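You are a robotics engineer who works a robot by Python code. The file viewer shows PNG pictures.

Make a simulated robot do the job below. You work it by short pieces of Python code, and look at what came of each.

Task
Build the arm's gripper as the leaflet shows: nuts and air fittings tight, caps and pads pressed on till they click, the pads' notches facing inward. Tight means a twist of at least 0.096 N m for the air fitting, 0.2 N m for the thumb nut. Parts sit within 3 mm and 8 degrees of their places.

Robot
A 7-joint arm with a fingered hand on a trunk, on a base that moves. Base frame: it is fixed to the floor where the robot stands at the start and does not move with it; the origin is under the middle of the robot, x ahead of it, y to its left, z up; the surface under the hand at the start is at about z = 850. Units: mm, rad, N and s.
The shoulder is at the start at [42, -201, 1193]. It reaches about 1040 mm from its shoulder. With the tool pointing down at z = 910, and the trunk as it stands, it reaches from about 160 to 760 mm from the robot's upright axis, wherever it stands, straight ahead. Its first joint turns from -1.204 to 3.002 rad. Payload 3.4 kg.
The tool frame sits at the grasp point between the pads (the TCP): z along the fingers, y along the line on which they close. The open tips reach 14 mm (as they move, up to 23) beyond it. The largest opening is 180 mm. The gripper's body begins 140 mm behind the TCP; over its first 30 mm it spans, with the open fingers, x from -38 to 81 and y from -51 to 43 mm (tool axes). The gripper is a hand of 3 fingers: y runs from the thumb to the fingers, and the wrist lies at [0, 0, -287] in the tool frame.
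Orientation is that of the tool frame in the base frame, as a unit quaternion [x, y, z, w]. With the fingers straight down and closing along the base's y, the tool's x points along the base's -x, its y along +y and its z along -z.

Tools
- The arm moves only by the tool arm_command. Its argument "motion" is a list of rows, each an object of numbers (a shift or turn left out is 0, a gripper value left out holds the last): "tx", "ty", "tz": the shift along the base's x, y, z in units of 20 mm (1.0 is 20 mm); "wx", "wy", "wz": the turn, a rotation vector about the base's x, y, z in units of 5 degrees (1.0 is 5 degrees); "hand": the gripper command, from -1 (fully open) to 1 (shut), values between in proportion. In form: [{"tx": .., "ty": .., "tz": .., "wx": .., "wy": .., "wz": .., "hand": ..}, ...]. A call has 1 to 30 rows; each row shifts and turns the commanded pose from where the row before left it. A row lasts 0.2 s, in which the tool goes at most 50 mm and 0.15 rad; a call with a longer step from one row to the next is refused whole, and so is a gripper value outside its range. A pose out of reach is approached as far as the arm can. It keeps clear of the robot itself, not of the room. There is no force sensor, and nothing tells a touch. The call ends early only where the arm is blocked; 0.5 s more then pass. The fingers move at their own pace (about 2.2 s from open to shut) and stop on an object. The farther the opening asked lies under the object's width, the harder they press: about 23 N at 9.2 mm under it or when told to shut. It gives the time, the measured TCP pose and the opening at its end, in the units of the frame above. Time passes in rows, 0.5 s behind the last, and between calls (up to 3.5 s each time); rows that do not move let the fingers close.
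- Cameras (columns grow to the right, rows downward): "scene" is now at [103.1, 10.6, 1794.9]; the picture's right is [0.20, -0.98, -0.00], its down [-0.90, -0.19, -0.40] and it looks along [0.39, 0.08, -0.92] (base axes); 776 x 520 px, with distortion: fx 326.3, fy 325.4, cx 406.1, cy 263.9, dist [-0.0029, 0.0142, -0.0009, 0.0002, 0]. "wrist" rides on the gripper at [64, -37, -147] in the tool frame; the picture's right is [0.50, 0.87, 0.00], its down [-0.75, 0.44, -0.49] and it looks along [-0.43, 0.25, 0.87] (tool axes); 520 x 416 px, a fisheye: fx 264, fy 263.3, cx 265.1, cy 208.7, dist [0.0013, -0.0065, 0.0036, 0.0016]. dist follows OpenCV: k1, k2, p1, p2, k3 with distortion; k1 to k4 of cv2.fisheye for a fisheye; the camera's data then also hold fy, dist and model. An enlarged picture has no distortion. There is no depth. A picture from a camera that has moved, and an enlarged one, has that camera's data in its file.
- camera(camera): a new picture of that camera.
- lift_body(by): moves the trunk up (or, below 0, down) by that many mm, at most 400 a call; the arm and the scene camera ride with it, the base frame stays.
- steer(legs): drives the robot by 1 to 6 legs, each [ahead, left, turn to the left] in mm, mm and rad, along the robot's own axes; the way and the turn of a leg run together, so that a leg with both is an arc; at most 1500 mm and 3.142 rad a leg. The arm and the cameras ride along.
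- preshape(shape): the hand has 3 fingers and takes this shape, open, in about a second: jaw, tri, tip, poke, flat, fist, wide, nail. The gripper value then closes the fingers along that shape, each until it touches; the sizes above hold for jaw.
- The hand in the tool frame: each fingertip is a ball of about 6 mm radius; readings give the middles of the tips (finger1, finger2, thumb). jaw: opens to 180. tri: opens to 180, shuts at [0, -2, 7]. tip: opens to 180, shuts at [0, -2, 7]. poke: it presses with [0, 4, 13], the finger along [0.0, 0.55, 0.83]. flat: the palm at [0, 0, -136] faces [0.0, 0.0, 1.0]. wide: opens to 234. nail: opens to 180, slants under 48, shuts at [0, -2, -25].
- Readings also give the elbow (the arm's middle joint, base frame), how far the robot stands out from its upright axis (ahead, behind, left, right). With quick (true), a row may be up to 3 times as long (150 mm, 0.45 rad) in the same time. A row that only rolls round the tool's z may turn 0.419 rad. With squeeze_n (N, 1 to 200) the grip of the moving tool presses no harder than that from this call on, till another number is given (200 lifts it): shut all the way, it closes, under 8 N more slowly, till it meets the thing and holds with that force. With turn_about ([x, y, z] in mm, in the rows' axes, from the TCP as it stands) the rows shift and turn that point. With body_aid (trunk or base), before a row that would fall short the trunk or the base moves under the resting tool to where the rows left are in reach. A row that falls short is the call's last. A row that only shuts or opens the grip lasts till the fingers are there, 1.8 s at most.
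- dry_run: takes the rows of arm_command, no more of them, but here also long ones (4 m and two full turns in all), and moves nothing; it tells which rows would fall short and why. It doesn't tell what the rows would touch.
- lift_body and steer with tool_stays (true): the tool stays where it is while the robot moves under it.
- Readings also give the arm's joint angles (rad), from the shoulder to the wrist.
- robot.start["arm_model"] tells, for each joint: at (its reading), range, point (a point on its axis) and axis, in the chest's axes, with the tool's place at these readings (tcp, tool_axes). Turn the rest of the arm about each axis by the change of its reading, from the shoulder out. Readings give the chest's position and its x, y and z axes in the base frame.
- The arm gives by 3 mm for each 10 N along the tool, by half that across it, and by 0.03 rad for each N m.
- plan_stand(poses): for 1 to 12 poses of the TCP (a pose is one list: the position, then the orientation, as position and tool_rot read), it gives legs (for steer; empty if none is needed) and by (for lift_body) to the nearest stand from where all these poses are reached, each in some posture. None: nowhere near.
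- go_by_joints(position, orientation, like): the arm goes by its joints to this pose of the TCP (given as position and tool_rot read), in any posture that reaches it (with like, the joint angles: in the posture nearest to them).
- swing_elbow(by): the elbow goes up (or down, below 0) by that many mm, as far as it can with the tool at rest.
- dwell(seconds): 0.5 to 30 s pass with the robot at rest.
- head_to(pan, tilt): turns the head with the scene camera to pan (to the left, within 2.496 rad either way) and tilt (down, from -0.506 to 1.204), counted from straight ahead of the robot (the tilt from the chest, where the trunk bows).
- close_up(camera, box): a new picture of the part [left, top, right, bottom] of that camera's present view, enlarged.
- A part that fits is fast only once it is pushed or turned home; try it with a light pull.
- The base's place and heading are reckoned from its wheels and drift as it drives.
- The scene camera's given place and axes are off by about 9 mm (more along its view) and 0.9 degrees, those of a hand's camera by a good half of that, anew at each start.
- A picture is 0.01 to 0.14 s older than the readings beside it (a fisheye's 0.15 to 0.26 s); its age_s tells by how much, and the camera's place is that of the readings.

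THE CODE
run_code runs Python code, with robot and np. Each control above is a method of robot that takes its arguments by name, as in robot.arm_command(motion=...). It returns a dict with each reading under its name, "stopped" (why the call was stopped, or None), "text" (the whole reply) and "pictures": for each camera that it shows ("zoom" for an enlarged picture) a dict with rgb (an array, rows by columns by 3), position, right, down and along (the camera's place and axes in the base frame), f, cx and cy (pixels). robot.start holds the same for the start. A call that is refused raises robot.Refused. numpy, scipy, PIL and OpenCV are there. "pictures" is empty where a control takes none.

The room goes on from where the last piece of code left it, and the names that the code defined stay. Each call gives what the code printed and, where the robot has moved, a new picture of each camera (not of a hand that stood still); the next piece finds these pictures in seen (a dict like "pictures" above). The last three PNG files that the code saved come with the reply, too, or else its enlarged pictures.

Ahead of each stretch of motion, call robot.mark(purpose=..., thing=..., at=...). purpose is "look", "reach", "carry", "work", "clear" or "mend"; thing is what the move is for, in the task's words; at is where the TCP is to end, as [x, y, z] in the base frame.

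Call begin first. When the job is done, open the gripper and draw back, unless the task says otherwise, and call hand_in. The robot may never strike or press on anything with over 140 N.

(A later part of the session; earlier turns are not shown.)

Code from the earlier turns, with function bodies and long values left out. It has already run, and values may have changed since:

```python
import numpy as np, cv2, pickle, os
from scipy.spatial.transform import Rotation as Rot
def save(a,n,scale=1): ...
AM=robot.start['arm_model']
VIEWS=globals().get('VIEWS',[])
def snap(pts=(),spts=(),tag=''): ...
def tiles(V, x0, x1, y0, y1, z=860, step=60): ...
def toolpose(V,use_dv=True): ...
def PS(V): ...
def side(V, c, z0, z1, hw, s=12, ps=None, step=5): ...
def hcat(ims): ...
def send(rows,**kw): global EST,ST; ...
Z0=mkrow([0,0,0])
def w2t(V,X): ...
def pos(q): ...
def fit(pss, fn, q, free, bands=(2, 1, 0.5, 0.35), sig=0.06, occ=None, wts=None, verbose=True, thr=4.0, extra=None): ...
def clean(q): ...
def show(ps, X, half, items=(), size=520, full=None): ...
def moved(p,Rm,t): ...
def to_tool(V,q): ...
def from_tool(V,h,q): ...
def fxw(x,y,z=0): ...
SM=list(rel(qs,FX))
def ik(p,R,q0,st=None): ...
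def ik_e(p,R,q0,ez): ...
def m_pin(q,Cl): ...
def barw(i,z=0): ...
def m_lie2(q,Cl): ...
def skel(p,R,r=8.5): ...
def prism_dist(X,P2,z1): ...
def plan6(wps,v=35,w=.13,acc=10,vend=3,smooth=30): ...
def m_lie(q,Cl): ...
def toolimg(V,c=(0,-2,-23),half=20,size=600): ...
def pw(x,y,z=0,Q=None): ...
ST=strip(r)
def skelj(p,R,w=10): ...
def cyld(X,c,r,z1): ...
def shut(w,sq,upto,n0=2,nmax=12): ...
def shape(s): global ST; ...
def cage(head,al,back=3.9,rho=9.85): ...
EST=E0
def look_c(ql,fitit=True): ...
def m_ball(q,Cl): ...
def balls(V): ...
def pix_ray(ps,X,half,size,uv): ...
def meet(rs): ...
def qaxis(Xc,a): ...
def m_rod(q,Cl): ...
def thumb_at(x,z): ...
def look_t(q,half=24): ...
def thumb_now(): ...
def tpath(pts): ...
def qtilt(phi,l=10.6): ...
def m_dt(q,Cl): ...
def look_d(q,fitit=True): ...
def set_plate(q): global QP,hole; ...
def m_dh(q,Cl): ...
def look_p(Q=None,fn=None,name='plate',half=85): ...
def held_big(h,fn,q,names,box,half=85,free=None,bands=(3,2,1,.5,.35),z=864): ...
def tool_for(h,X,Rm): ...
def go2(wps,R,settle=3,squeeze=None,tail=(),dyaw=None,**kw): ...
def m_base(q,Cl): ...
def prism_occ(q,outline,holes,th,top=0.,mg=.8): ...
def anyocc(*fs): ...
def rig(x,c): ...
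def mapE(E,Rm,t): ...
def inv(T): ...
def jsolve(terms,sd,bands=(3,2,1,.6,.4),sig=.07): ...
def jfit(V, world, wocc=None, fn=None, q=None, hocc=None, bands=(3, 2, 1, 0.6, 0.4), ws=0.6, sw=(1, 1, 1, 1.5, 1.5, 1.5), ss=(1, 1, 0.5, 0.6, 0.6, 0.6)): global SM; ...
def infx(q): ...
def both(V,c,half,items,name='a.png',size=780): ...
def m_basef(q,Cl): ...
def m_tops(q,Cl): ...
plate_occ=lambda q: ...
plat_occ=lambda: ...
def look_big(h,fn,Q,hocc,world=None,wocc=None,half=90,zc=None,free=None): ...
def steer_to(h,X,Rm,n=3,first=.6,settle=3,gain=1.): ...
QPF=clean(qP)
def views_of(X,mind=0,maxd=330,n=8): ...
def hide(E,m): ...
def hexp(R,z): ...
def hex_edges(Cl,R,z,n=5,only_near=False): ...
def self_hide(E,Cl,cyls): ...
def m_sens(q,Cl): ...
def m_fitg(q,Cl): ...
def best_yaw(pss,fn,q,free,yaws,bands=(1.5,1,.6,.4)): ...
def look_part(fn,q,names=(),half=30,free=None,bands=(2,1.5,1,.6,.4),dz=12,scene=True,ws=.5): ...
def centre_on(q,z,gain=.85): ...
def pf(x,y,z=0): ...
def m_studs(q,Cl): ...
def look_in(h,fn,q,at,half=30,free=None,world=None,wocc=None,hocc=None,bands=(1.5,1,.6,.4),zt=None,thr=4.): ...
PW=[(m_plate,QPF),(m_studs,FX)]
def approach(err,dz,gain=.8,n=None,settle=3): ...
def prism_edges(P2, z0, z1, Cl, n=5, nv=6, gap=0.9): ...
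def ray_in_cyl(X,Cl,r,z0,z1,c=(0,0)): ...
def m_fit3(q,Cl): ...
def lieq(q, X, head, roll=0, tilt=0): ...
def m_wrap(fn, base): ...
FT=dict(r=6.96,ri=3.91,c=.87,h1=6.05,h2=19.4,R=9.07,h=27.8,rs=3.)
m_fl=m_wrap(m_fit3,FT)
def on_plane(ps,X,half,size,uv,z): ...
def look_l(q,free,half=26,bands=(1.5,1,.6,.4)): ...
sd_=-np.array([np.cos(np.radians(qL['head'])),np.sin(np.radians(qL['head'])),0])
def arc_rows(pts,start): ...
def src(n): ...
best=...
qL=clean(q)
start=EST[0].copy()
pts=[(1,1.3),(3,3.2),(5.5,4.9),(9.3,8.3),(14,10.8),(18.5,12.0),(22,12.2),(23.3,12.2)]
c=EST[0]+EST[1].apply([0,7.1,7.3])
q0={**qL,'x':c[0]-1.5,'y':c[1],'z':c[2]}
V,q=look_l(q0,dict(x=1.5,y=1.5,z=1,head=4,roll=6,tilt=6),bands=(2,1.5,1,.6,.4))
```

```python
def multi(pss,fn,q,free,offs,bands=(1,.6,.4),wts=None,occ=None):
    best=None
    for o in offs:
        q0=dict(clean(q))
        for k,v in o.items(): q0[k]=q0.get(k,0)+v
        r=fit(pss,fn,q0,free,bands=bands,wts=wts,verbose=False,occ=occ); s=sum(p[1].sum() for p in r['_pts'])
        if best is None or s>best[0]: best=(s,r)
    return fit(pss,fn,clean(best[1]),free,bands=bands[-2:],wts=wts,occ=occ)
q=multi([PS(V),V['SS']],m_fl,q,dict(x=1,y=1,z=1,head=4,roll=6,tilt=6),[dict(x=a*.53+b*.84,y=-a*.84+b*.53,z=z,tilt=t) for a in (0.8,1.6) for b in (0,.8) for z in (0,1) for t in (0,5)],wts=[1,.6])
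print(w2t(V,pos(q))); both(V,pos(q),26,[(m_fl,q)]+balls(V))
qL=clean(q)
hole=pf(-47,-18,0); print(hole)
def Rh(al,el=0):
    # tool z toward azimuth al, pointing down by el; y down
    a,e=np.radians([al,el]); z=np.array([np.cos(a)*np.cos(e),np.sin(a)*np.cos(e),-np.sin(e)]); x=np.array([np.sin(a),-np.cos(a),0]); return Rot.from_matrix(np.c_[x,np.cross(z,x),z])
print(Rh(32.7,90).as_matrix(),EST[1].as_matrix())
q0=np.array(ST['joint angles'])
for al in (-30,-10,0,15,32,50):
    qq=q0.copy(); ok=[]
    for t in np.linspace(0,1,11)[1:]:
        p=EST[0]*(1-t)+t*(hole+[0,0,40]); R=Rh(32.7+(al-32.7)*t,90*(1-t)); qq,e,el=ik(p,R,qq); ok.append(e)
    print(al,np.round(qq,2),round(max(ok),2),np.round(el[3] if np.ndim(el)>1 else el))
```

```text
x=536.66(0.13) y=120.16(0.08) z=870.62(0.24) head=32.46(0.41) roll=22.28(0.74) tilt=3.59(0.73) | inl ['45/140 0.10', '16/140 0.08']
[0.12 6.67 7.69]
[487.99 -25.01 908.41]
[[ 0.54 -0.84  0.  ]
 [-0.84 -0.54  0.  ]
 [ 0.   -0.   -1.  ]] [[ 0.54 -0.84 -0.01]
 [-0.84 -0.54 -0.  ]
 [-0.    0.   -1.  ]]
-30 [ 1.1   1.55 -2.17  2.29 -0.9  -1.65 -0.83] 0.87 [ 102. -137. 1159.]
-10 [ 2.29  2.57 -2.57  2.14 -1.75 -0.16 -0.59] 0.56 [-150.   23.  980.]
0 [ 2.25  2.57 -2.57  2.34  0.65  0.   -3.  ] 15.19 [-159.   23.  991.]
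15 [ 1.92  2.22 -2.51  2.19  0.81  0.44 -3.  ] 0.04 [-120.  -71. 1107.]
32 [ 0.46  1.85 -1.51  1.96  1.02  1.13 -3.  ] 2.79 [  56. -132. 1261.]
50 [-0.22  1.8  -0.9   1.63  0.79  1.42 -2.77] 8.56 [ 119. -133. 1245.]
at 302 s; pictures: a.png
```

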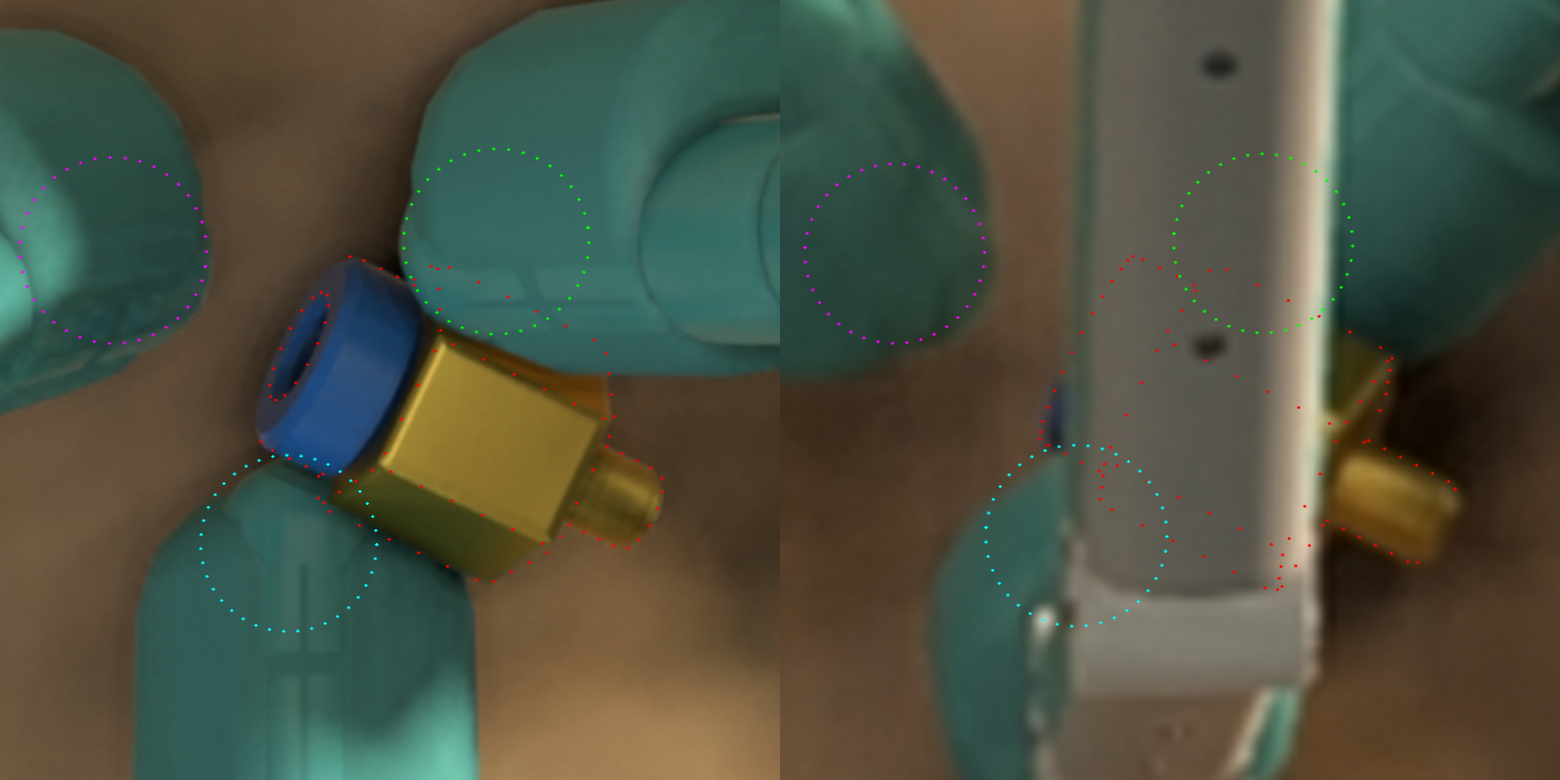

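```python
print(views_of([388,80,865],maxd=400),views_of([413,-40,860],maxd=400))
Vx=snap(spts=[[388,80,865],[413,-40,860],[488,-7,908]])
SSx=[moved(p,*SM) for p in Vx['sz']]
save(hcat([show(SSx,c,45,[],520) for c in ([388,80,865],[413,-40,860],[488,-7,908])]),'a.png')
print(clean(QPF)); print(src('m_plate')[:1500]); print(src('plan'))
```

```text
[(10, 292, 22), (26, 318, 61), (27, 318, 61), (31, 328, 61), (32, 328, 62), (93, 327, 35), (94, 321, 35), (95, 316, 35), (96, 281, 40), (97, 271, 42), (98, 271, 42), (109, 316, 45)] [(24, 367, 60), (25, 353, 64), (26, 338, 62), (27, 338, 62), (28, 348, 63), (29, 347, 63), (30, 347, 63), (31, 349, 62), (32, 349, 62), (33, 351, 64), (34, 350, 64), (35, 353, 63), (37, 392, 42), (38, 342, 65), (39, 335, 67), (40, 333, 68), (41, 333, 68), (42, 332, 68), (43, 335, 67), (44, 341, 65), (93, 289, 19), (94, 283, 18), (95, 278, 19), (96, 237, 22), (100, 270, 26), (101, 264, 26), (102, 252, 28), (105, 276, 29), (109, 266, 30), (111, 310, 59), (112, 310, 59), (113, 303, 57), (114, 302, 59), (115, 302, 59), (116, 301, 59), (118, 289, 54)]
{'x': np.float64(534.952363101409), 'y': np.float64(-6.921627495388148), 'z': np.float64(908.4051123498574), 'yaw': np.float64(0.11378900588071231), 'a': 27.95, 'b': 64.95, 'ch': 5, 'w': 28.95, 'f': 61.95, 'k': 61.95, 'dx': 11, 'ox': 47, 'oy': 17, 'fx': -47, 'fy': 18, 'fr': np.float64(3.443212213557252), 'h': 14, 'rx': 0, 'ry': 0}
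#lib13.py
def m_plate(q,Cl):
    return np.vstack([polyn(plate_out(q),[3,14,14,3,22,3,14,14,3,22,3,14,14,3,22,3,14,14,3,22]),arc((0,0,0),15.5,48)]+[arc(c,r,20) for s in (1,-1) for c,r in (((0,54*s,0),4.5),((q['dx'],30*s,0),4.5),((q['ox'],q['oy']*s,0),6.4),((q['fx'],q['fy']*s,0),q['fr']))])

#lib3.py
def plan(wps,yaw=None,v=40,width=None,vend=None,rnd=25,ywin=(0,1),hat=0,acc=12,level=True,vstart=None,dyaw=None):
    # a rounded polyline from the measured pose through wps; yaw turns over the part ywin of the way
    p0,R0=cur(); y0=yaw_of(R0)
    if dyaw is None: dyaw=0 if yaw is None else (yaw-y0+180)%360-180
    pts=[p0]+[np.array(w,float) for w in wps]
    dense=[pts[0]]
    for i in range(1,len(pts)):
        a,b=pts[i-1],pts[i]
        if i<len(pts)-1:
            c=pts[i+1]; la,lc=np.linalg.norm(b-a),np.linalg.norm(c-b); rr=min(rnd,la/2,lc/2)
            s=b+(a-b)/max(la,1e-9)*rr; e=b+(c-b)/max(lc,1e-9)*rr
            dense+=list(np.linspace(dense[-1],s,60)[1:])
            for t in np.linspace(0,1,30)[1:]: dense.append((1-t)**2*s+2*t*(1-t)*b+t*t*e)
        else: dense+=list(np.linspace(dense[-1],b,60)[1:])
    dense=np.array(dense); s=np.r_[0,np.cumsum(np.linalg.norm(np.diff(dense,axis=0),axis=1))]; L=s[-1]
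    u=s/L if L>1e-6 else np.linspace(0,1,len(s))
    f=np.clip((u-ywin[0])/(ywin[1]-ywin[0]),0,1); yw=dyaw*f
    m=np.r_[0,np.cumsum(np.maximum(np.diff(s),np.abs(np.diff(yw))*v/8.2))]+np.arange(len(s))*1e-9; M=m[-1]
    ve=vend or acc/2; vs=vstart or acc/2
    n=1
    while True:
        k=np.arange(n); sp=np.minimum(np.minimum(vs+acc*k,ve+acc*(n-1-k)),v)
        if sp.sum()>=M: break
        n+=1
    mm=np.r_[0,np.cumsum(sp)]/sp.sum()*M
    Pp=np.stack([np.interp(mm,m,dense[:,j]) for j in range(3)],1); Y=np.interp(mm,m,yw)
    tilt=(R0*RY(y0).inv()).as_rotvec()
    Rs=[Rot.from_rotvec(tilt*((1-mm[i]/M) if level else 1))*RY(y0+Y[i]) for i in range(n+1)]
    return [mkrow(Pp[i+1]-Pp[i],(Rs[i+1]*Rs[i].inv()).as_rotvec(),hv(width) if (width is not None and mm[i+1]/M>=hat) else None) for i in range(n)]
at 302 s; pictures: a.png
```

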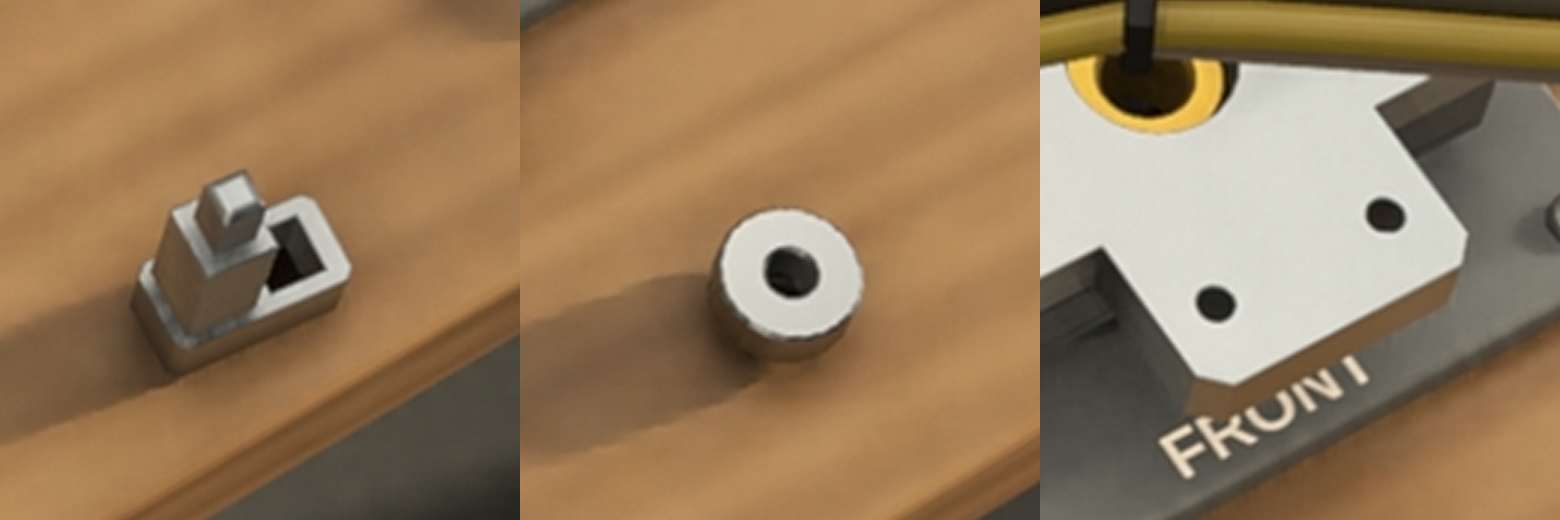

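```python
ims=[]
for i in (26,31,96,97):
    ims.append(side(VIEWS[i],[386,88],845,925,36,s=5.4,step=10))
save(hcat(ims),'a.png')
for i in (26,31,96,97): print(PS(VIEWS[i])[0]['position'])
```

```text
[ 663.46  125.03 1016.68]
[ 672.2   128.16 1021.57]
[ 499.5   -64.25 1079.03]
[ 500.66  -63.58 1065.  ]
at 302 s; pictures: a.png
```

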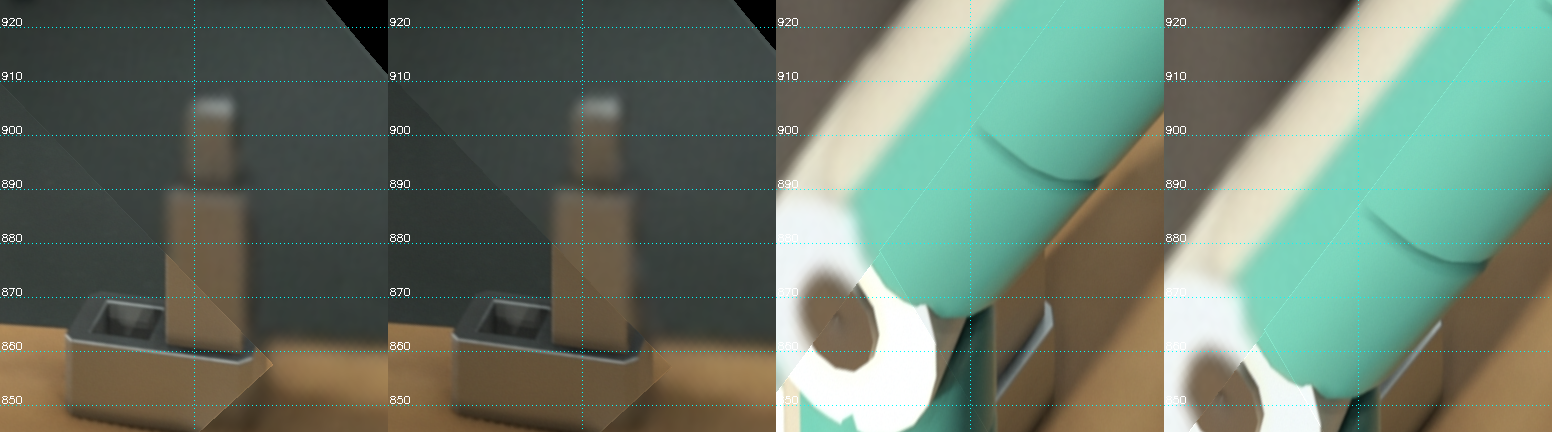

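```python
p_,R_=toolpose(V); X,Rl=lieq(qL,pos(qL),qL['head'],qL['roll'],qL['tilt']); hF=(R_.T@(X+Rl[:,2]*7-p_),R_.T@Rl); print(hF)
def sim_rows(rows):
    p,R=EST[0].copy(),EST[1]; out=[]
    for w in rows:
        p=p+20*np.array([w['tx'],w['ty'],w['tz']]); R=Rot.from_rotvec(np.radians(5)*np.array([w['wx'],w['wy'],w['wz']]))*R; out.append((p,R))
    return out
def handpts(p,R,w=15):
    S=skelj(p,R,w); B=np.array([[x,y,z] for x in (-38,0,40,81) for y in (-51,0,43) for z in (-140,-170,-200)]+[[50*np.cos(a),50*np.sin(a),z] for a in np.arange(0,6.28,.52) for z in (-230,-287)],float)
    return S,p+R.apply(B)
OBS=dict(studL=(fxw(0,54)[:2],4,957),studR=(fxw(0,-54)[:2],4,957),sensL=(pf(47,17,0)[:2],9,944),sensR=(pf(47,-17,0)[:2],9,944),fingA=((386,91),9,907),fingAb=((386,80),20,866),nut=((413,-40),13,872),fitB=((455.7,122),9,878),bench=((900,0),530,851))
def cdist(P,c,r,zt): 
    a=np.hypot(P[:,0]-c[0],P[:,1]-c[1])-r; b=P[:,2]-zt; return np.where((a<0)|(b<0),np.maximum(a,b),np.hypot(a,b))
def clear(rows,w=15,obs=None):
    res={}
    for p,R in sim_rows(rows):
        S,B=handpts(p,R,w)
        for k,o in (obs or OBS).items(): res[k]=min(res.get(k,1e9),cdist(S,*o).min()-8,cdist(B,*o).min())
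    return {k:round(v) for k,v in res.items()}
for fy in (-18,18):
  for al in (-30,-20,-10,0,10):
    Rg=Rh(al,4); top=pf(-47,fy,27.7+7); pg=top-Rg.apply(hF[0])
    wps=[([505,112,925],Rh(25,78)),([478,65,975],Rh(al*.8,50)),(pg+[-8,8,25],Rh(al,15)),(pg,Rg)]
    rows=plan6(wps,v=30,w=.14,acc=8,vend=4)
    r=robot.dry_run(motion=rows[:30]); print(fy,al,len(rows),clear(rows),r['text'][:300])
```

```text
(array([ 0.15, -0.31,  7.22]), array([[-0.93,  0.38,  0.  ],
       [ 0.02,  0.06, -1.  ],
       [-0.38, -0.92, -0.07]]))
-18 -30 19 {'studL': 2, 'studR': 46, 'sensL': 51, 'sensR': 72, 'fingA': 4, 'fingAb': 44, 'nut': 40, 'fitB': 39, 'bench': 15} would fall short: row 7, 8, 9, 10, 11, 12, 13, 14, 15, 16, 17, 18 (row 7: joint 4 at its end (1 is at the shoulder); short by 10.0 mm and 0.14 rad; another posture of the arm reaches the last pose; with body_aid the robot looks for a place from which the rows are in reach)
fingertips at the last pos
-18 -20 18 {'studL': 2, 'studR': 45, 'sensL': 51, 'sensR': 74, 'fingA': 30, 'fingAb': 46, 'nut': 39, 'fitB': 39, 'bench': 15} would fall short: row 9, 10 (row 9: joint 2, 4 at its end (1 is at the shoulder); short by 12.0 mm and 0.14 rad; another posture of the arm reaches the last pose; with body_aid the robot looks for a place from which the rows are in reach)
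fingertips at the last pose, as now bent (base frame): [[481.
-18 -10 17 {'studL': 2, 'studR': 43, 'sensL': 51, 'sensR': 76, 'fingA': 43, 'fingAb': 54, 'nut': 40, 'fitB': 39, 'bench': 15} would fall short: row 6 (row 6: joint 4 at its end (1 is at the shoulder); short by 4.0 mm and 0.052 rad; another posture of the arm reaches the last pose; with body_aid the robot looks for a place from which the rows are in reach)
fingertips at the last pose, as now bent (base frame): [[484.0, -37.
-18 0 17 {'studL': 2, 'studR': 41, 'sensL': 51, 'sensR': 77, 'fingA': 53, 'fingAb': 58, 'nut': 44, 'fitB': 39, 'bench': 15} every row is in reach
fingertips at the last pose, as now bent (base frame): [[486.0, -37.0, 937.0], [486.0, -11.0, 937.0], [487.0, -24.0, 958.0]]
-18 10 16 {'studL': 2, 'studR': 40, 'sensL': 51, 'sensR': 77, 'fingA': 65, 'fingAb': 66, 'nut': 50, 'fitB': 39, 'bench': 15} would fall short: row 6 (row 6: joint 4 at its end (1 is at the shoulder); short by 5.0 mm and 0.035 rad; another posture of the arm reaches the last pose; with body_aid the robot looks for a place from which the rows are in reach)
fingertips at the last pose, as now bent (base frame): [[488.0, -37.
18 -30 19 {'studL': 2, 'studR': 70, 'sensL': 51, 'sensR': 80, 'fingA': 17, 'fingAb': 45, 'nut': 50, 'fitB': 38, 'bench': 15} would fall short: row 7, 8, 9, 10, 11, 12, 13, 14, 15, 16, 17, 18 (row 7: joint 4 at its end (1 is at the shoulder); short by 10.0 mm and 0.14 rad; another posture of the arm reaches the last pose; with body_aid the robot looks for a place from which the rows are in reach)
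fingertips at the last pos
18 -20 18 {'studL': 2, 'studR': 68, 'sensL': 51, 'sensR': 80, 'fingA': 13, 'fingAb': 46, 'nut': 44, 'fitB': 39, 'bench': 15} would fall short: row 9, 10, 12, 13, 14, 15 (row 9: joint 2, 4 at its end (1 is at the shoulder); short by 12.0 mm and 0.14 rad; another posture of the arm reaches the last pose; with body_aid the robot looks for a place from which the rows are in reach)
fingertips at the last pose, as now bent (bas
18 -10 17 {'studL': 2, 'studR': 66, 'sensL': 51, 'sensR': 80, 'fingA': 14, 'fingAb': 47, 'nut': 40, 'fitB': 39, 'bench': 15} would fall short: row 6, 11 (row 6: joint 4 at its end (1 is at the shoulder); short by 4.0 mm and 0.052 rad; another posture of the arm reaches the last pose; with body_aid the robot looks for a place from which the rows are in reach)
fingertips at the last pose, as now bent (base frame): [[483.0, 
18 0 17 {'studL': 2, 'studR': 65, 'sensL': 51, 'sensR': 80, 'fingA': 22, 'fingAb': 46, 'nut': 39, 'fitB': 39, 'bench': 15} every row is in reach
fingertips at the last pose, as now bent (base frame): [[486.0, -1.0, 937.0], [486.0, 25.0, 937.0], [487.0, 12.0, 958.0]]
18 10 16 {'studL': 2, 'studR': 62, 'sensL': 51, 'sensR': 79, 'fingA': 32, 'fingAb': 48, 'nut': 39, 'fitB': 39, 'bench': 15} would fall short: row 6 (row 6: joint 4 at its end (1 is at the shoulder); short by 5.0 mm and 0.035 rad; another posture of the arm reaches the last pose; with body_aid the robot looks for a place from which the rows are in reach)
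fingertips at the last pose, as now bent (base frame): [[488.0, -1.0
at 302 s; pictures: scene, wrist
```

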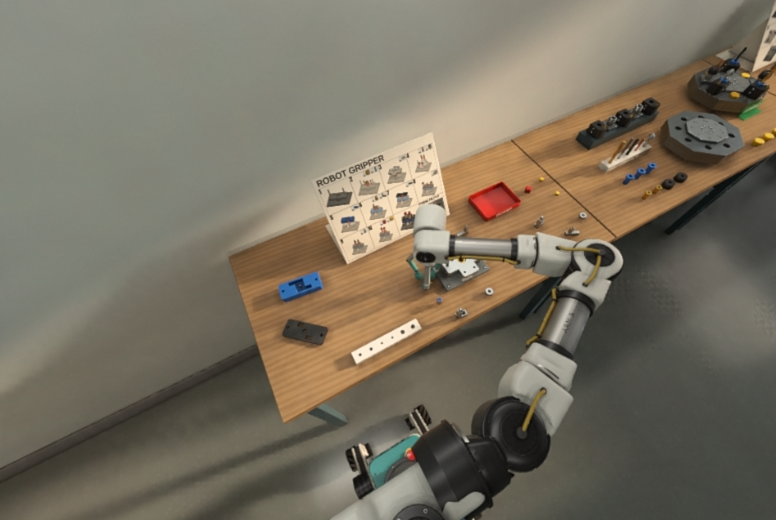

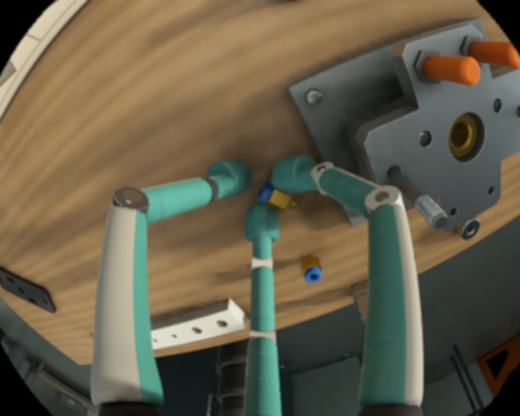

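```python
print({k:v for k,v in r.items() if k!='pictures'})
for al in (0,10,20,30,40):
  for am in (15,32):
    Rg=Rh(al,4); top=pf(-47,-18,27.7+7); pg=top-Rg.apply(hF[0])
    wps=[([515,128,915],Rh(30,90)),([478,95,975],Rh(am/2+15,85)),([478,10,985],Rh(am,62)),(pg+[-8,0,25],Rh((al+am)/2,22)),(pg,Rg)]
    rows=plan6(wps,v=35,w=.14,acc=9,vend=4)
    r=robot.dry_run(motion=rows[:30]); 
    qq=np.array(ST['joint angles']); 
    for p,R in sim_rows(rows): qq,e,el=ik(p,R,qq)
    print(al,am,len(rows),clear(rows),r['text'][:120].split('\n')[0],np.round(qq,2),round(e,1))
```

```text
{'stopped': None, 'text': 'would fall short: row 6 (row 6: joint 4 at its end (1 is at the shoulder); short by 5.0 mm and 0.035 rad; another posture of the arm reaches the last pose; with body_aid the robot looks for a place from which the rows are in reach)\nfingertips at the last pose, as now bent (base frame): [[488.0, -1.0, 936.0], [483.0, 25.0, 936.0], [487.0, 12.0, 957.0]]', 'would fall short': 'row 6 (row 6: joint 4 at its end (1 is at the shoulder); short by 5.0 mm and 0.035 rad; another posture of the arm reaches the last pose; with body_aid the robot looks for a place from which the rows are in reach)', 'fingertips at the last pose, as now bent (base frame)': [[488.0, -1.0, 936.0], [483.0, 25.0, 936.0], [487.0, 12.0, 957.0]]}
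0 15 18 {'studL': 9, 'studR': 41, 'sensL': 52, 'sensR': 77, 'fingA': 54, 'fingAb': 58, 'nut': 44, 'fitB': 42, 'bench': 16} would fall short: row 17 (row 17: joint 2, 3 at its end (1 is at the shoulder); short by 5.0 mm and 0.052 rad; another p [ 2.23  2.57 -2.57  2.35  0.56 -0.03 -2.91] 11.4
0 32 19 {'studL': 9, 'studR': 41, 'sensL': 52, 'sensR': 77, 'fingA': 54, 'fingAb': 58, 'nut': 44, 'fitB': 42, 'bench': 16} would fall short: row 8, 9 (row 8: joint 7 at its end (1 is at the shoulder); short by 28.0 mm and 0.14 rad; another pos [ 2.23  2.57 -2.57  2.35  0.56 -0.03 -2.91] 11.4
10 15 18 {'studL': 9, 'studR': 40, 'sensL': 52, 'sensR': 77, 'fingA': 66, 'fingAb': 66, 'nut': 50, 'fitB': 42, 'bench': 16} every row is in reach [ 2.03  2.37 -2.51  2.28  0.76  0.2  -3.  ] 0.0
10 32 18 {'studL': 9, 'studR': 40, 'sensL': 52, 'sensR': 77, 'fingA': 66, 'fingAb': 66, 'nut': 50, 'fitB': 42, 'bench': 16} would fall short: row 7, 8, 9, 10, 11, 13 (row 7: joint 7 at its end (1 is at the shoulder); short by 5.0 mm and 0.017 r [ 2.03  2.37 -2.51  2.28  0.76  0.2  -3.  ] 0.0
20 15 18 {'studL': 9, 'studR': 38, 'sensL': 52, 'sensR': 75, 'fingA': 80, 'fingAb': 76, 'nut': 46, 'fitB': 42, 'bench': 16} every row is in reach [ 1.56  2.07 -2.29  2.16  0.91  0.6  -3.  ] 0.0
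20 32 18 {'studL': 9, 'studR': 38, 'sensL': 52, 'sensR': 75, 'fingA': 80, 'fingAb': 76, 'nut': 46, 'fitB': 42, 'bench': 16} would fall short: row 8, 9, 10, 11, 12, 13, 14 (row 8: joint 7 at its end (1 is at the shoulder); short by 28.0 mm and 0 [ 1.56  2.07 -2.29  2.16  0.91  0.6  -3.  ] 0.0
30 15 18 {'studL': 9, 'studR': 36, 'sensL': 52, 'sensR': 73, 'fingA': 87, 'fingAb': 89, 'nut': 41, 'fitB': 42, 'bench': 16} would fall short: row 11, 12, 13 (row 11: joint 7 at its end (1 is at the shoulder); short by 8.0 mm and 0.122 rad; anot [ 0.58  1.89 -1.61  2.01  1.02  1.02 -3.  ] 0.0
30 32 18 {'studL': 9, 'studR': 36, 'sensL': 52, 'sensR': 73, 'fingA': 85, 'fingAb': 89, 'nut': 41, 'fitB': 42, 'bench': 16} would fall short: row 8, 9, 10, 11, 12, 13, 14, 15, 16 (row 8: joint 7 at its end (1 is at the shoulder); short by 27.0  [ 0.58  1.89 -1.61  2.01  1.02  1.03 -3.  ] 0.0
40 15 19 {'studL': 9, 'studR': 33, 'sensL': 52, 'sensR': 71, 'fingA': 87, 'fingAb': 100, 'nut': 39, 'fitB': 42, 'bench': 16} would fall short: row 11, 12, 13, 14, 15, 16, 17 (row 11: joint 7 at its end (1 is at the shoulder); short by 8.0 mm and [ 0.35  1.84 -1.4   1.83  0.84  1.17 -2.83] 0.0
40 32 18 {'studL': 9, 'studR': 33, 'sensL': 52, 'sensR': 71, 'fingA': 85, 'fingAb': 100, 'nut': 39, 'fitB': 42, 'bench': 16} would fall short: row 8, 9, 10, 11, 12, 13, 14, 15, 16, 17 (row 8: joint 7 at its end (1 is at the shoulder); short by 2 [ 0.25  1.85 -1.33  1.83  0.87  1.2  -2.85] 0.0
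at 302 s; pictures: scene, wrist
```

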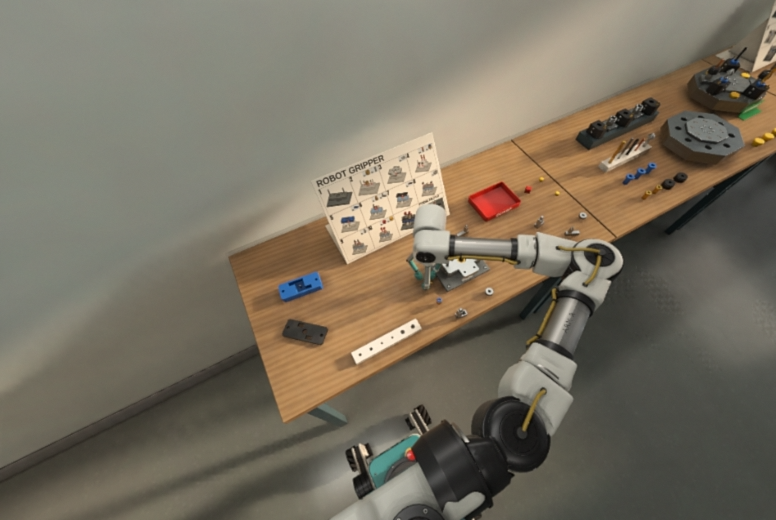

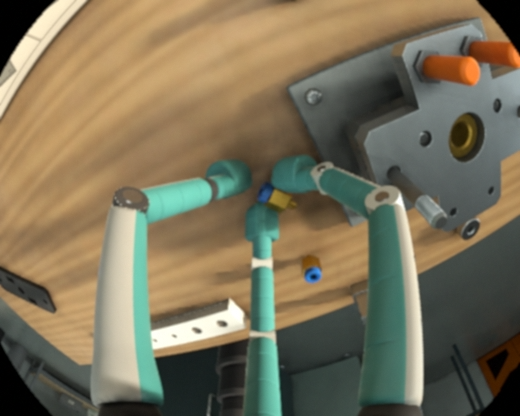

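```python
lo_,hi_=np.array(AM['range']).T; rng=np.random.default_rng(0)
print(ST['trunk travel left (down, up)'])
for fy,al in ((-18,-25),(-18,-15),(-18,0),(-18,15),(-18,30),(18,15)):
    Rg=Rh(al,4); pg=pf(-47,fy,27.7)-Rg.apply(hF[0]); sol=[]
    for k in range(40):
        qq=lo_+(hi_-lo_)*rng.random(7)
        for _ in range(3): qq,e,el=ik(pg,Rg,qq)
        if e<.3: sol.append((min((qq-lo_).min(),(hi_-qq).min()),qq,el[3]))
    print('al',al,fy)
    sol=[s for s in sol if s[1][2]<0.3 and abs(s[1][6])<3.01]
    for s in sorted(sol,key=lambda s:s[1][2])[::max(1,len(sol)//7)]: print('  ',round(s[0],2),np.round(s[1],2),np.round(s[2]))
```

```text
[-300.0, 242.0]
al -25 -18
   0.21 [ 0.5   1.64 -1.6   2.3  -0.94 -1.51 -0.77] [  84. -139. 1185.]
   0.21 [ 0.32  1.64 -1.43  2.31 -0.94 -1.52 -0.76] [  88. -139. 1188.]
   0.21 [-0.69  0.44  0.24  2.3  -0.97 -0.56 -1.67] [-134.   78.  920.]
al -15 -18
   0.0 [ 1.64  1.91 -2.57  2.22 -1.21 -1.03 -0.74] [ -28. -122. 1165.]
   0.0 [ 1.64  1.91 -2.57  2.22 -1.21 -1.03 -0.74] [ -28. -122. 1165.]
   0.0 [ 1.64  1.91 -2.57  2.22 -1.21 -1.03 -0.74] [ -28. -122. 1165.]
   0.0 [ 1.64  1.91 -2.57  2.22 -1.21 -1.03 -0.74] [ -28. -122. 1165.]
   0.0 [ 2.1   2.34 -2.47  2.51  2.56  0.6   1.55] [-134.  -43. 1058.]
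   0.0 [ 2.1   2.34 -2.47  2.51  2.56  0.6   1.55] [-134.  -43. 1058.]
   0.01 [ 2.15  2.41 -2.46  2.5   2.65  0.53  1.44] [-144.  -26. 1038.]
   0.0 [ 2.23  2.52 -2.43  2.47  2.86  0.42  1.18] [-154.    6. 1005.]
   0.24 [ 1.32  1.81 -2.33  2.22 -1.18 -1.15 -0.67] [   9. -132. 1193.]
   0.26 [ 1.29  1.81 -2.31  2.22 -1.17 -1.15 -0.67] [  11. -132. 1195.]
   0.29 [ 0.67  1.76 -1.77  2.23 -1.13 -1.28 -0.6 ] [  54. -137. 1221.]
   0.28 [ 0.43  1.76 -1.56  2.23 -1.12 -1.32 -0.57] [  69. -137. 1228.]
   0.28 [ 0.15  1.77 -1.32  2.23 -1.1  -1.37 -0.55] [  86. -136. 1237.]
al 0 -18
   0.2 [ 1.73  2.12 -2.37  2.07 -1.8  -0.53 -0.18] [ -96.  -93. 1152.]
   0.21 [ 2.04  2.36 -2.33  2.13 -2.4  -0.17  0.32] [-145.  -41. 1073.]
   0.0 [ 2.08  2.42 -2.28  2.32  2.86  0.04  1.34] [-156.  -26. 1058.]
   0.39 [ 1.33  1.95 -2.18  2.06 -1.62 -0.79 -0.25] [ -37. -120. 1211.]
   0.45 [ 1.1   1.91 -2.03  2.06 -1.56 -0.89 -0.25] [ -11. -126. 1230.]
   0.45 [ 1.08  1.9  -2.01  2.06 -1.56 -0.9  -0.25] [  -8. -126. 1232.]
   0.45 [ 1.04  1.9  -1.98  2.06 -1.55 -0.92 -0.25] [  -4. -127. 1235.]
   0.45 [ 0.91  1.88 -1.89  2.06 -1.53 -0.96 -0.25] [   9. -129. 1243.]
   0.45 [ 0.21  1.87 -1.36  2.07 -1.42 -1.18 -0.22] [  77. -129. 1277.]
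   0.45 [ 0.19  1.88 -1.35  2.07 -1.42 -1.19 -0.22] [  79. -129. 1277.]
   0.44 [-0.35  1.97 -0.97  2.07 -1.32 -1.4  -0.17] [ 150. -118. 1298.]
   0.42 [-0.66  2.1  -0.82  2.08 -1.22 -1.59 -0.1 ] [ 213.  -97. 1306.]
al 15 -18
   0.02 [ 2.28  2.5  -2.54  1.99 -0.39  0.45 -1.94] [-140.    2.  993.]
   0.04 [ 2.32  2.52 -2.53  1.98 -0.49  0.48 -1.86] [-138.   10.  981.]
   0.0 [ 1.85  2.21 -2.46  2.21  0.83  0.4  -3.  ] [-122.  -73. 1122.]
   0.28 [ 1.72  2.11 -2.15  1.96 -2.58 -0.5   0.66] [ -92.  -96. 1161.]
   0.62 [ 1.2   1.95 -1.94  1.9  -2.11 -0.76  0.3 ] [ -25. -122. 1230.]
   0.1 [ 0.85  1.93 -1.81  2.25  1.41  0.88  2.9 ] [   1. -124. 1263.]
   0.57 [-0.31  1.99 -0.97  1.87 -1.62 -1.33  0.1 ] [ 148. -115. 1309.]
   0.45 [-0.65  2.12 -0.84  1.87 -1.47 -1.55  0.11] [ 217.  -94. 1313.]
al 30 -18
   0.14 [ 1.77  2.04 -2.43  1.92  0.43  0.74 -2.57] [ -70. -105. 1148.]
   0.05 [ 2.13  2.22 -2.2   1.9   2.82 -0.73  1.47] [ -97.  -74. 1075.]
   0.0 [ 2.1   2.2  -2.2   1.89  2.86 -0.72  1.43] [ -95.  -78. 1083.]
   0.0 [ 2.1   2.2  -2.2   1.89  2.86 -0.72  1.43] [ -95.  -78. 1083.]
   0.35 [ 1.18  1.89 -1.81  1.72 -2.52 -0.9   0.71] [  -1. -128. 1225.]
   0.01 [ 0.69  1.88 -1.7   2.    0.99  1.   -2.99] [  29. -129. 1259.]
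   0.68 [ 0.11  1.88 -1.11  1.66 -2.11 -1.17  0.44] [  93. -128. 1282.]
   0.1 [-1.05  2.33 -0.79  1.64 -1.43 -1.9   0.3 ] [ 316.  -47. 1280.]
   0.13 [-1.02  2.31 -0.78  1.64 -1.46 -1.87  0.3 ] [ 307.  -52. 1284.]
al 15 18
   0.0 [ 2.02  2.33 -2.57  2.28  0.64  0.26 -2.92] [-142.  -45. 1075.]
   0.0 [ 2.02  2.33 -2.57  2.28  0.64  0.26 -2.92] [-142.  -45. 1075.]
   0.0 [ 2.02  2.33 -2.57  2.28  0.64  0.26 -2.92] [-142.  -45. 1075.]
   0.0 [ 1.99  2.31 -2.55  2.29  0.74  0.27 -3.  ] [-140.  -50. 1083.]
   0.0 [ 1.99  2.31 -2.55  2.29  0.74  0.27 -3.  ] [-140.  -50. 1083.]
   0.0 [ 1.83  2.21 -2.46  2.33  1.09  0.35  3.  ] [-121.  -75. 1128.]
   0.0 [ 2.04  2.34 -2.24  2.22  2.86 -0.26  1.38] [-139.  -47. 1077.]
   0.0 [ 1.9   2.22 -2.22  2.11 -2.86 -0.34  0.87] [-119.  -74. 1118.]
   0.0 [ 1.9   2.22 -2.22  2.11 -2.86 -0.34  0.87] [-119.  -74. 1118.]
   0.17 [ 0.15  1.93 -1.27  2.35  1.59  1.12  2.77] [  83. -124. 1299.]
   0.17 [ 0.12  1.94 -1.25  2.35  1.6   1.13  2.77] [  87. -123. 1301.]
   0.55 [-0.32  1.98 -0.94  1.96 -1.59 -1.31 -0.  ] [ 150. -116. 1305.]
at 302 s; pictures: none, as the robot has not moved
```

```python
def track(rows,verbose=False):
    qq=np.array(ST['joint angles']); mg=9; Q=[]
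    for p,R in sim_rows(rows):
        qq,e,el=ik(p,R,qq); mg=min(mg,(qq-lo_).min(),(hi_-qq).min()); Q.append(qq)
    Q=np.array(Q)
    if verbose: print(np.round(Q,2))
    return round(mg,2),round(np.abs(np.diff(Q,axis=0)).max(),2),np.round(qq,2)
for al in (-20,-12):
  for am,P2,P3 in ((-15,[545,-20,1010],[535,-60,995]),(-25,[560,-30,1010],[550,-70,995]),(-20,[560,-10,1010],[560,-50,995])):
    Rg=Rh(al,4); top=pf(-47,-18,27.7+11); pg=top-Rg.apply(hF[0])
    wps=[([535,135,930],Rh(28,90)),([535,110,1000],Rh(15,88)),(P2,Rh(am,62)),(P3,Rh(am-5,32)),(pg+[-3,-3,30],Rh(al,10)),(pg,Rg)]
    rows=plan6(wps,v=38,w=.145,acc=10,vend=4)
    r=robot.dry_run(motion=rows[:30]); 
    print(al,am,len(rows),clear(rows),r['text'][:120].split('\n')[0],track(rows))
```

```text
-20 -15 19 {'studL': 10, 'studR': 19, 'sensL': 52, 'sensR': 48, 'fingA': 31, 'fingAb': 49, 'nut': 43, 'fitB': 45, 'bench': 17} every row is in reach (np.float64(0.0), np.float64(0.41), array([ 1.6 ,  1.83, -2.57,  2.29, -1.08, -1.2 , -0.83]))
-20 -25 21 {'studL': 10, 'studR': 17, 'sensL': 50, 'sensR': 44, 'fingA': 31, 'fingAb': 49, 'nut': 43, 'fitB': 45, 'bench': 17} every row is in reach (np.float64(0.0), np.float64(0.37), array([ 1.6 ,  1.83, -2.57,  2.29, -1.08, -1.2 , -0.83]))
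-20 -20 20 {'studL': 10, 'studR': 17, 'sensL': 46, 'sensR': 36, 'fingA': 31, 'fingAb': 49, 'nut': 43, 'fitB': 45, 'bench': 17} every row is in reach (np.float64(0.0), np.float64(0.4), array([ 1.6 ,  1.83, -2.57,  2.29, -1.08, -1.2 , -0.83]))
-12 -15 20 {'studL': 10, 'studR': 19, 'sensL': 52, 'sensR': 48, 'fingA': 42, 'fingAb': 58, 'nut': 44, 'fitB': 45, 'bench': 17} every row is in reach (np.float64(0.0), np.float64(0.53), array([ 1.78,  2.06, -2.57,  2.22, -1.29, -0.79, -0.74]))
-12 -25 21 {'studL': 10, 'studR': 16, 'sensL': 49, 'sensR': 44, 'fingA': 42, 'fingAb': 58, 'nut': 44, 'fitB': 45, 'bench': 17} every row is in reach (np.float64(0.0), np.float64(0.34), array([ 1.78,  2.06, -2.57,  2.22, -1.29, -0.79, -0.74]))
-12 -20 20 {'studL': 10, 'studR': 16, 'sensL': 46, 'sensR': 36, 'fingA': 42, 'fingAb': 58, 'nut': 44, 'fitB': 45, 'bench': 17} every row is in reach (np.float64(0.0), np.float64(0.37), array([ 1.78,  2.06, -2.57,  2.22, -1.29, -0.79, -0.74]))
at 302 s; pictures: scene, wrist
```

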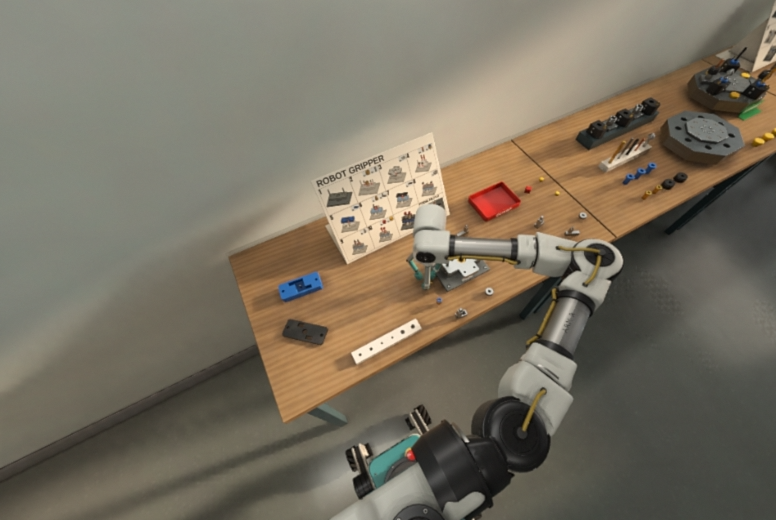

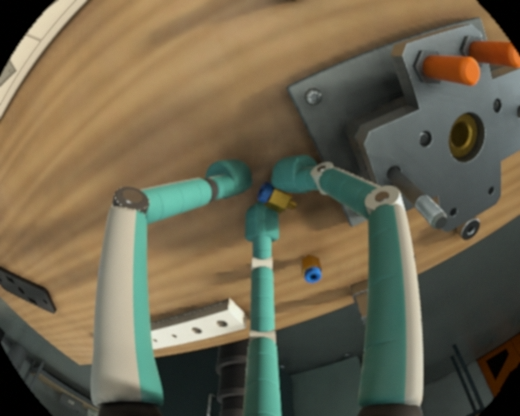

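```python
al=-12; Rg=Rh(al,4); top=pf(-47,-18,27.7+11); pg=top-Rg.apply(hF[0])
wps=[([537,136,930],Rh(28,90)),([537,112,1005],Rh(15,88)),([560,-30,1018],Rh(-25,62)),([545,-65,1008],Rh(-29,32)),(pg+[-3,-3,42],Rh(al,9)),(pg,Rg)]
rows=plan6(wps,v=36,w=.14,acc=8,vend=4)
r=robot.dry_run(motion=rows[:30]); print(len(rows),clear(rows),r['text'][:120].split('\n')[0],track(rows))
assert 'every row' in r['text']
robot.mark(purpose='carry',thing='air fitting',at=list(map(float,pg)))
r=send(rows+[Z0]*2,squeeze_n=3); print(ST['width'],ST['fingertips'])
hole=pf(-47,-18,0); c=EST[0]+EST[1].apply(hF[0])-[0,0,14]; o=pos(QPF)
V=snap(pts=[c,hole,c+[0,0,15]],spts=[(c+hole)/2,o,o+[0,45,0],o-[0,45,0]]); tiles(V,o[0]-62,o[0]+62,o[1]-66,o[1]+66,z=o[2],step=70)
V['SS']=[moved(p,*SM) for p in V['sz']]
qF=from_tool(V,hF,{**FT,'h':27.7})
both(V,(c+hole)/2,45,[(m_fit3,qF)]+PW)
```

```text
23 {'studL': 10, 'studR': 29, 'sensL': 51, 'sensR': 54, 'fingA': 42, 'fingAb': 58, 'nut': 44, 'fitB': 45, 'bench': 16} every row is in reach (np.float64(0.0), np.float64(0.35), array([ 1.78,  2.06, -2.57,  2.22, -1.29, -0.79, -0.74]))
t 308.1 pos [478.2, -21.0, 947.2] yaw 77.7 lean(mrad) 976 -208 w 14.6 q [1.203, 1.862, -2.189, 2.234, -1.23, -1.08, -0.614] stopped None
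   read-est [-2.75  2.36 -0.1 ] rot [ 4.28 -3.89 -1.22]
14.6 [[11.1, 6.7, 6.8], [-11.0, 7.2, 6.8], [0.3, -14.1, 7.0]]
at 308 s; pictures: scene, wrist, a.png
```

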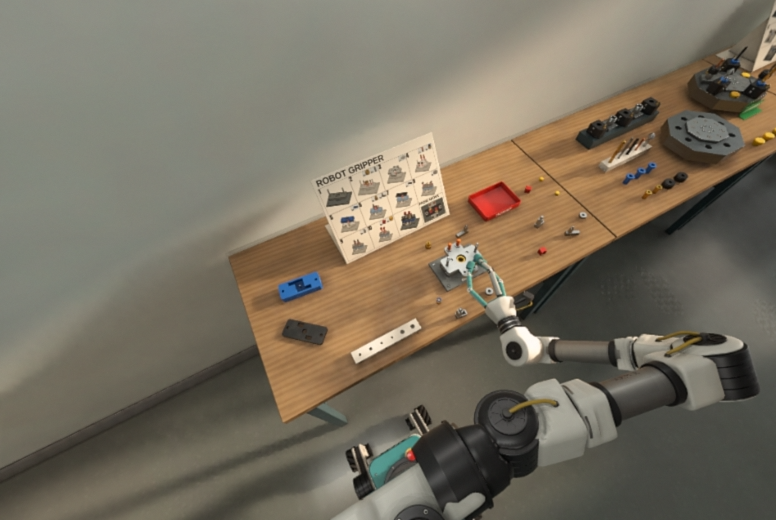

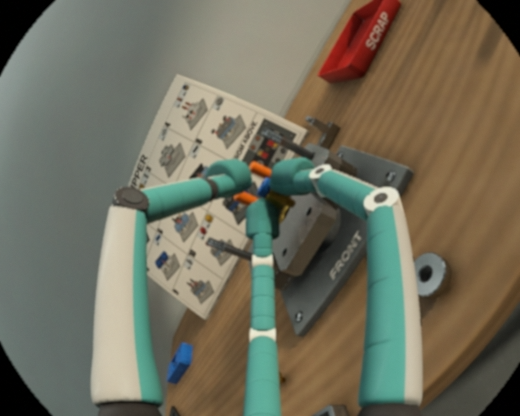

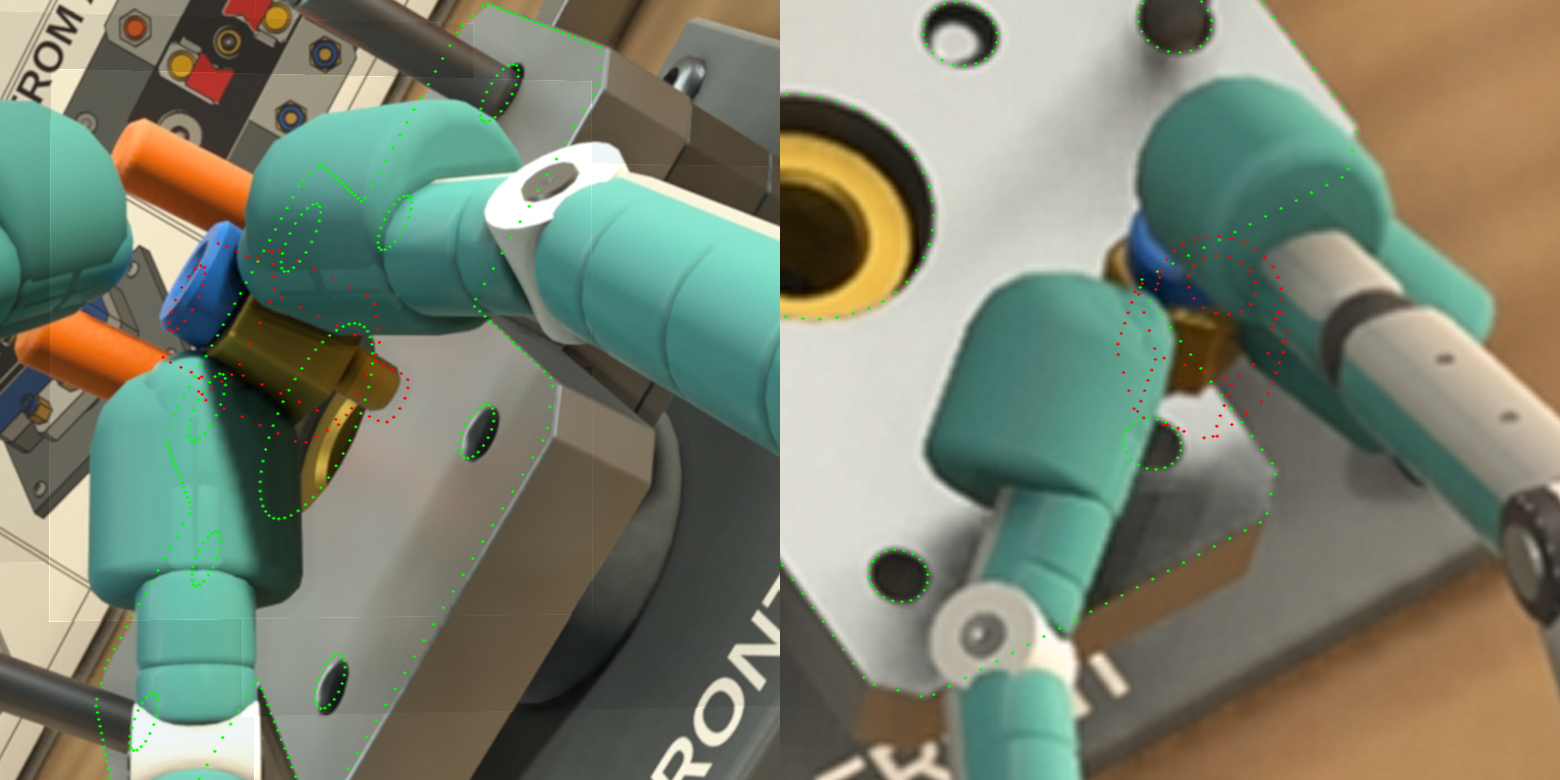

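```python
V0=V
V=snap(pts=[c,hole,c+[0,0,15]],spts=[(c+hole)/2,o,o+[0,45,0],o-[0,45,0]]); tiles(V,o[0]-62,o[0]+62,o[1]-66,o[1]+66,z=o[2],step=70)
jfit(V,PW,None); print('tool',toolpose(V)[0])
qF=from_tool(V,hF,{**FT,'h':27.7})
qF=multi([PS(V),V['SS']],m_fit3,qF,dict(x=2,y=2,z=2,rx=80,ry=80,yaw=15),[dict(x=a,y=b,z=z,yaw=y) for a in (2,4,6) for b in (-1,0) for z in (0,1) for y in (0,20,40)],bands=(1.5,1,.6,.4),wts=[1,.6])
print(to_tool(V,qF))
both(V,(c+hole)/2,35,[(m_fit3,qF)]+PW+balls(V))
```

```text
inl ['170/200 0.08', '276/380 0.10'] x [ 2.28  0.48  0.01 -1.38  1.03 -0.25] sd [0.15 0.23 0.19 0.71 0.8  1.07] scene [ 0.05  0.1   0.23 -0.06 -0.06 -0.1 ]
tool [480.76 -22.94 947.77]
x=492.59(0.20) y=-26.31(0.15) z=947.44(0.08) rx=74.22(6.93) ry=70.88(12.24) yaw=105.39(0.80) | inl ['41/140 0.07', '15/140 0.08']
(array([ 0.82, -0.52, 12.27]), array([[-0.88,  0.46,  0.05],
       [-0.06,  0.01, -1.  ],
       [-0.46, -0.89,  0.02]]))
at 308 s; pictures: a.png
```

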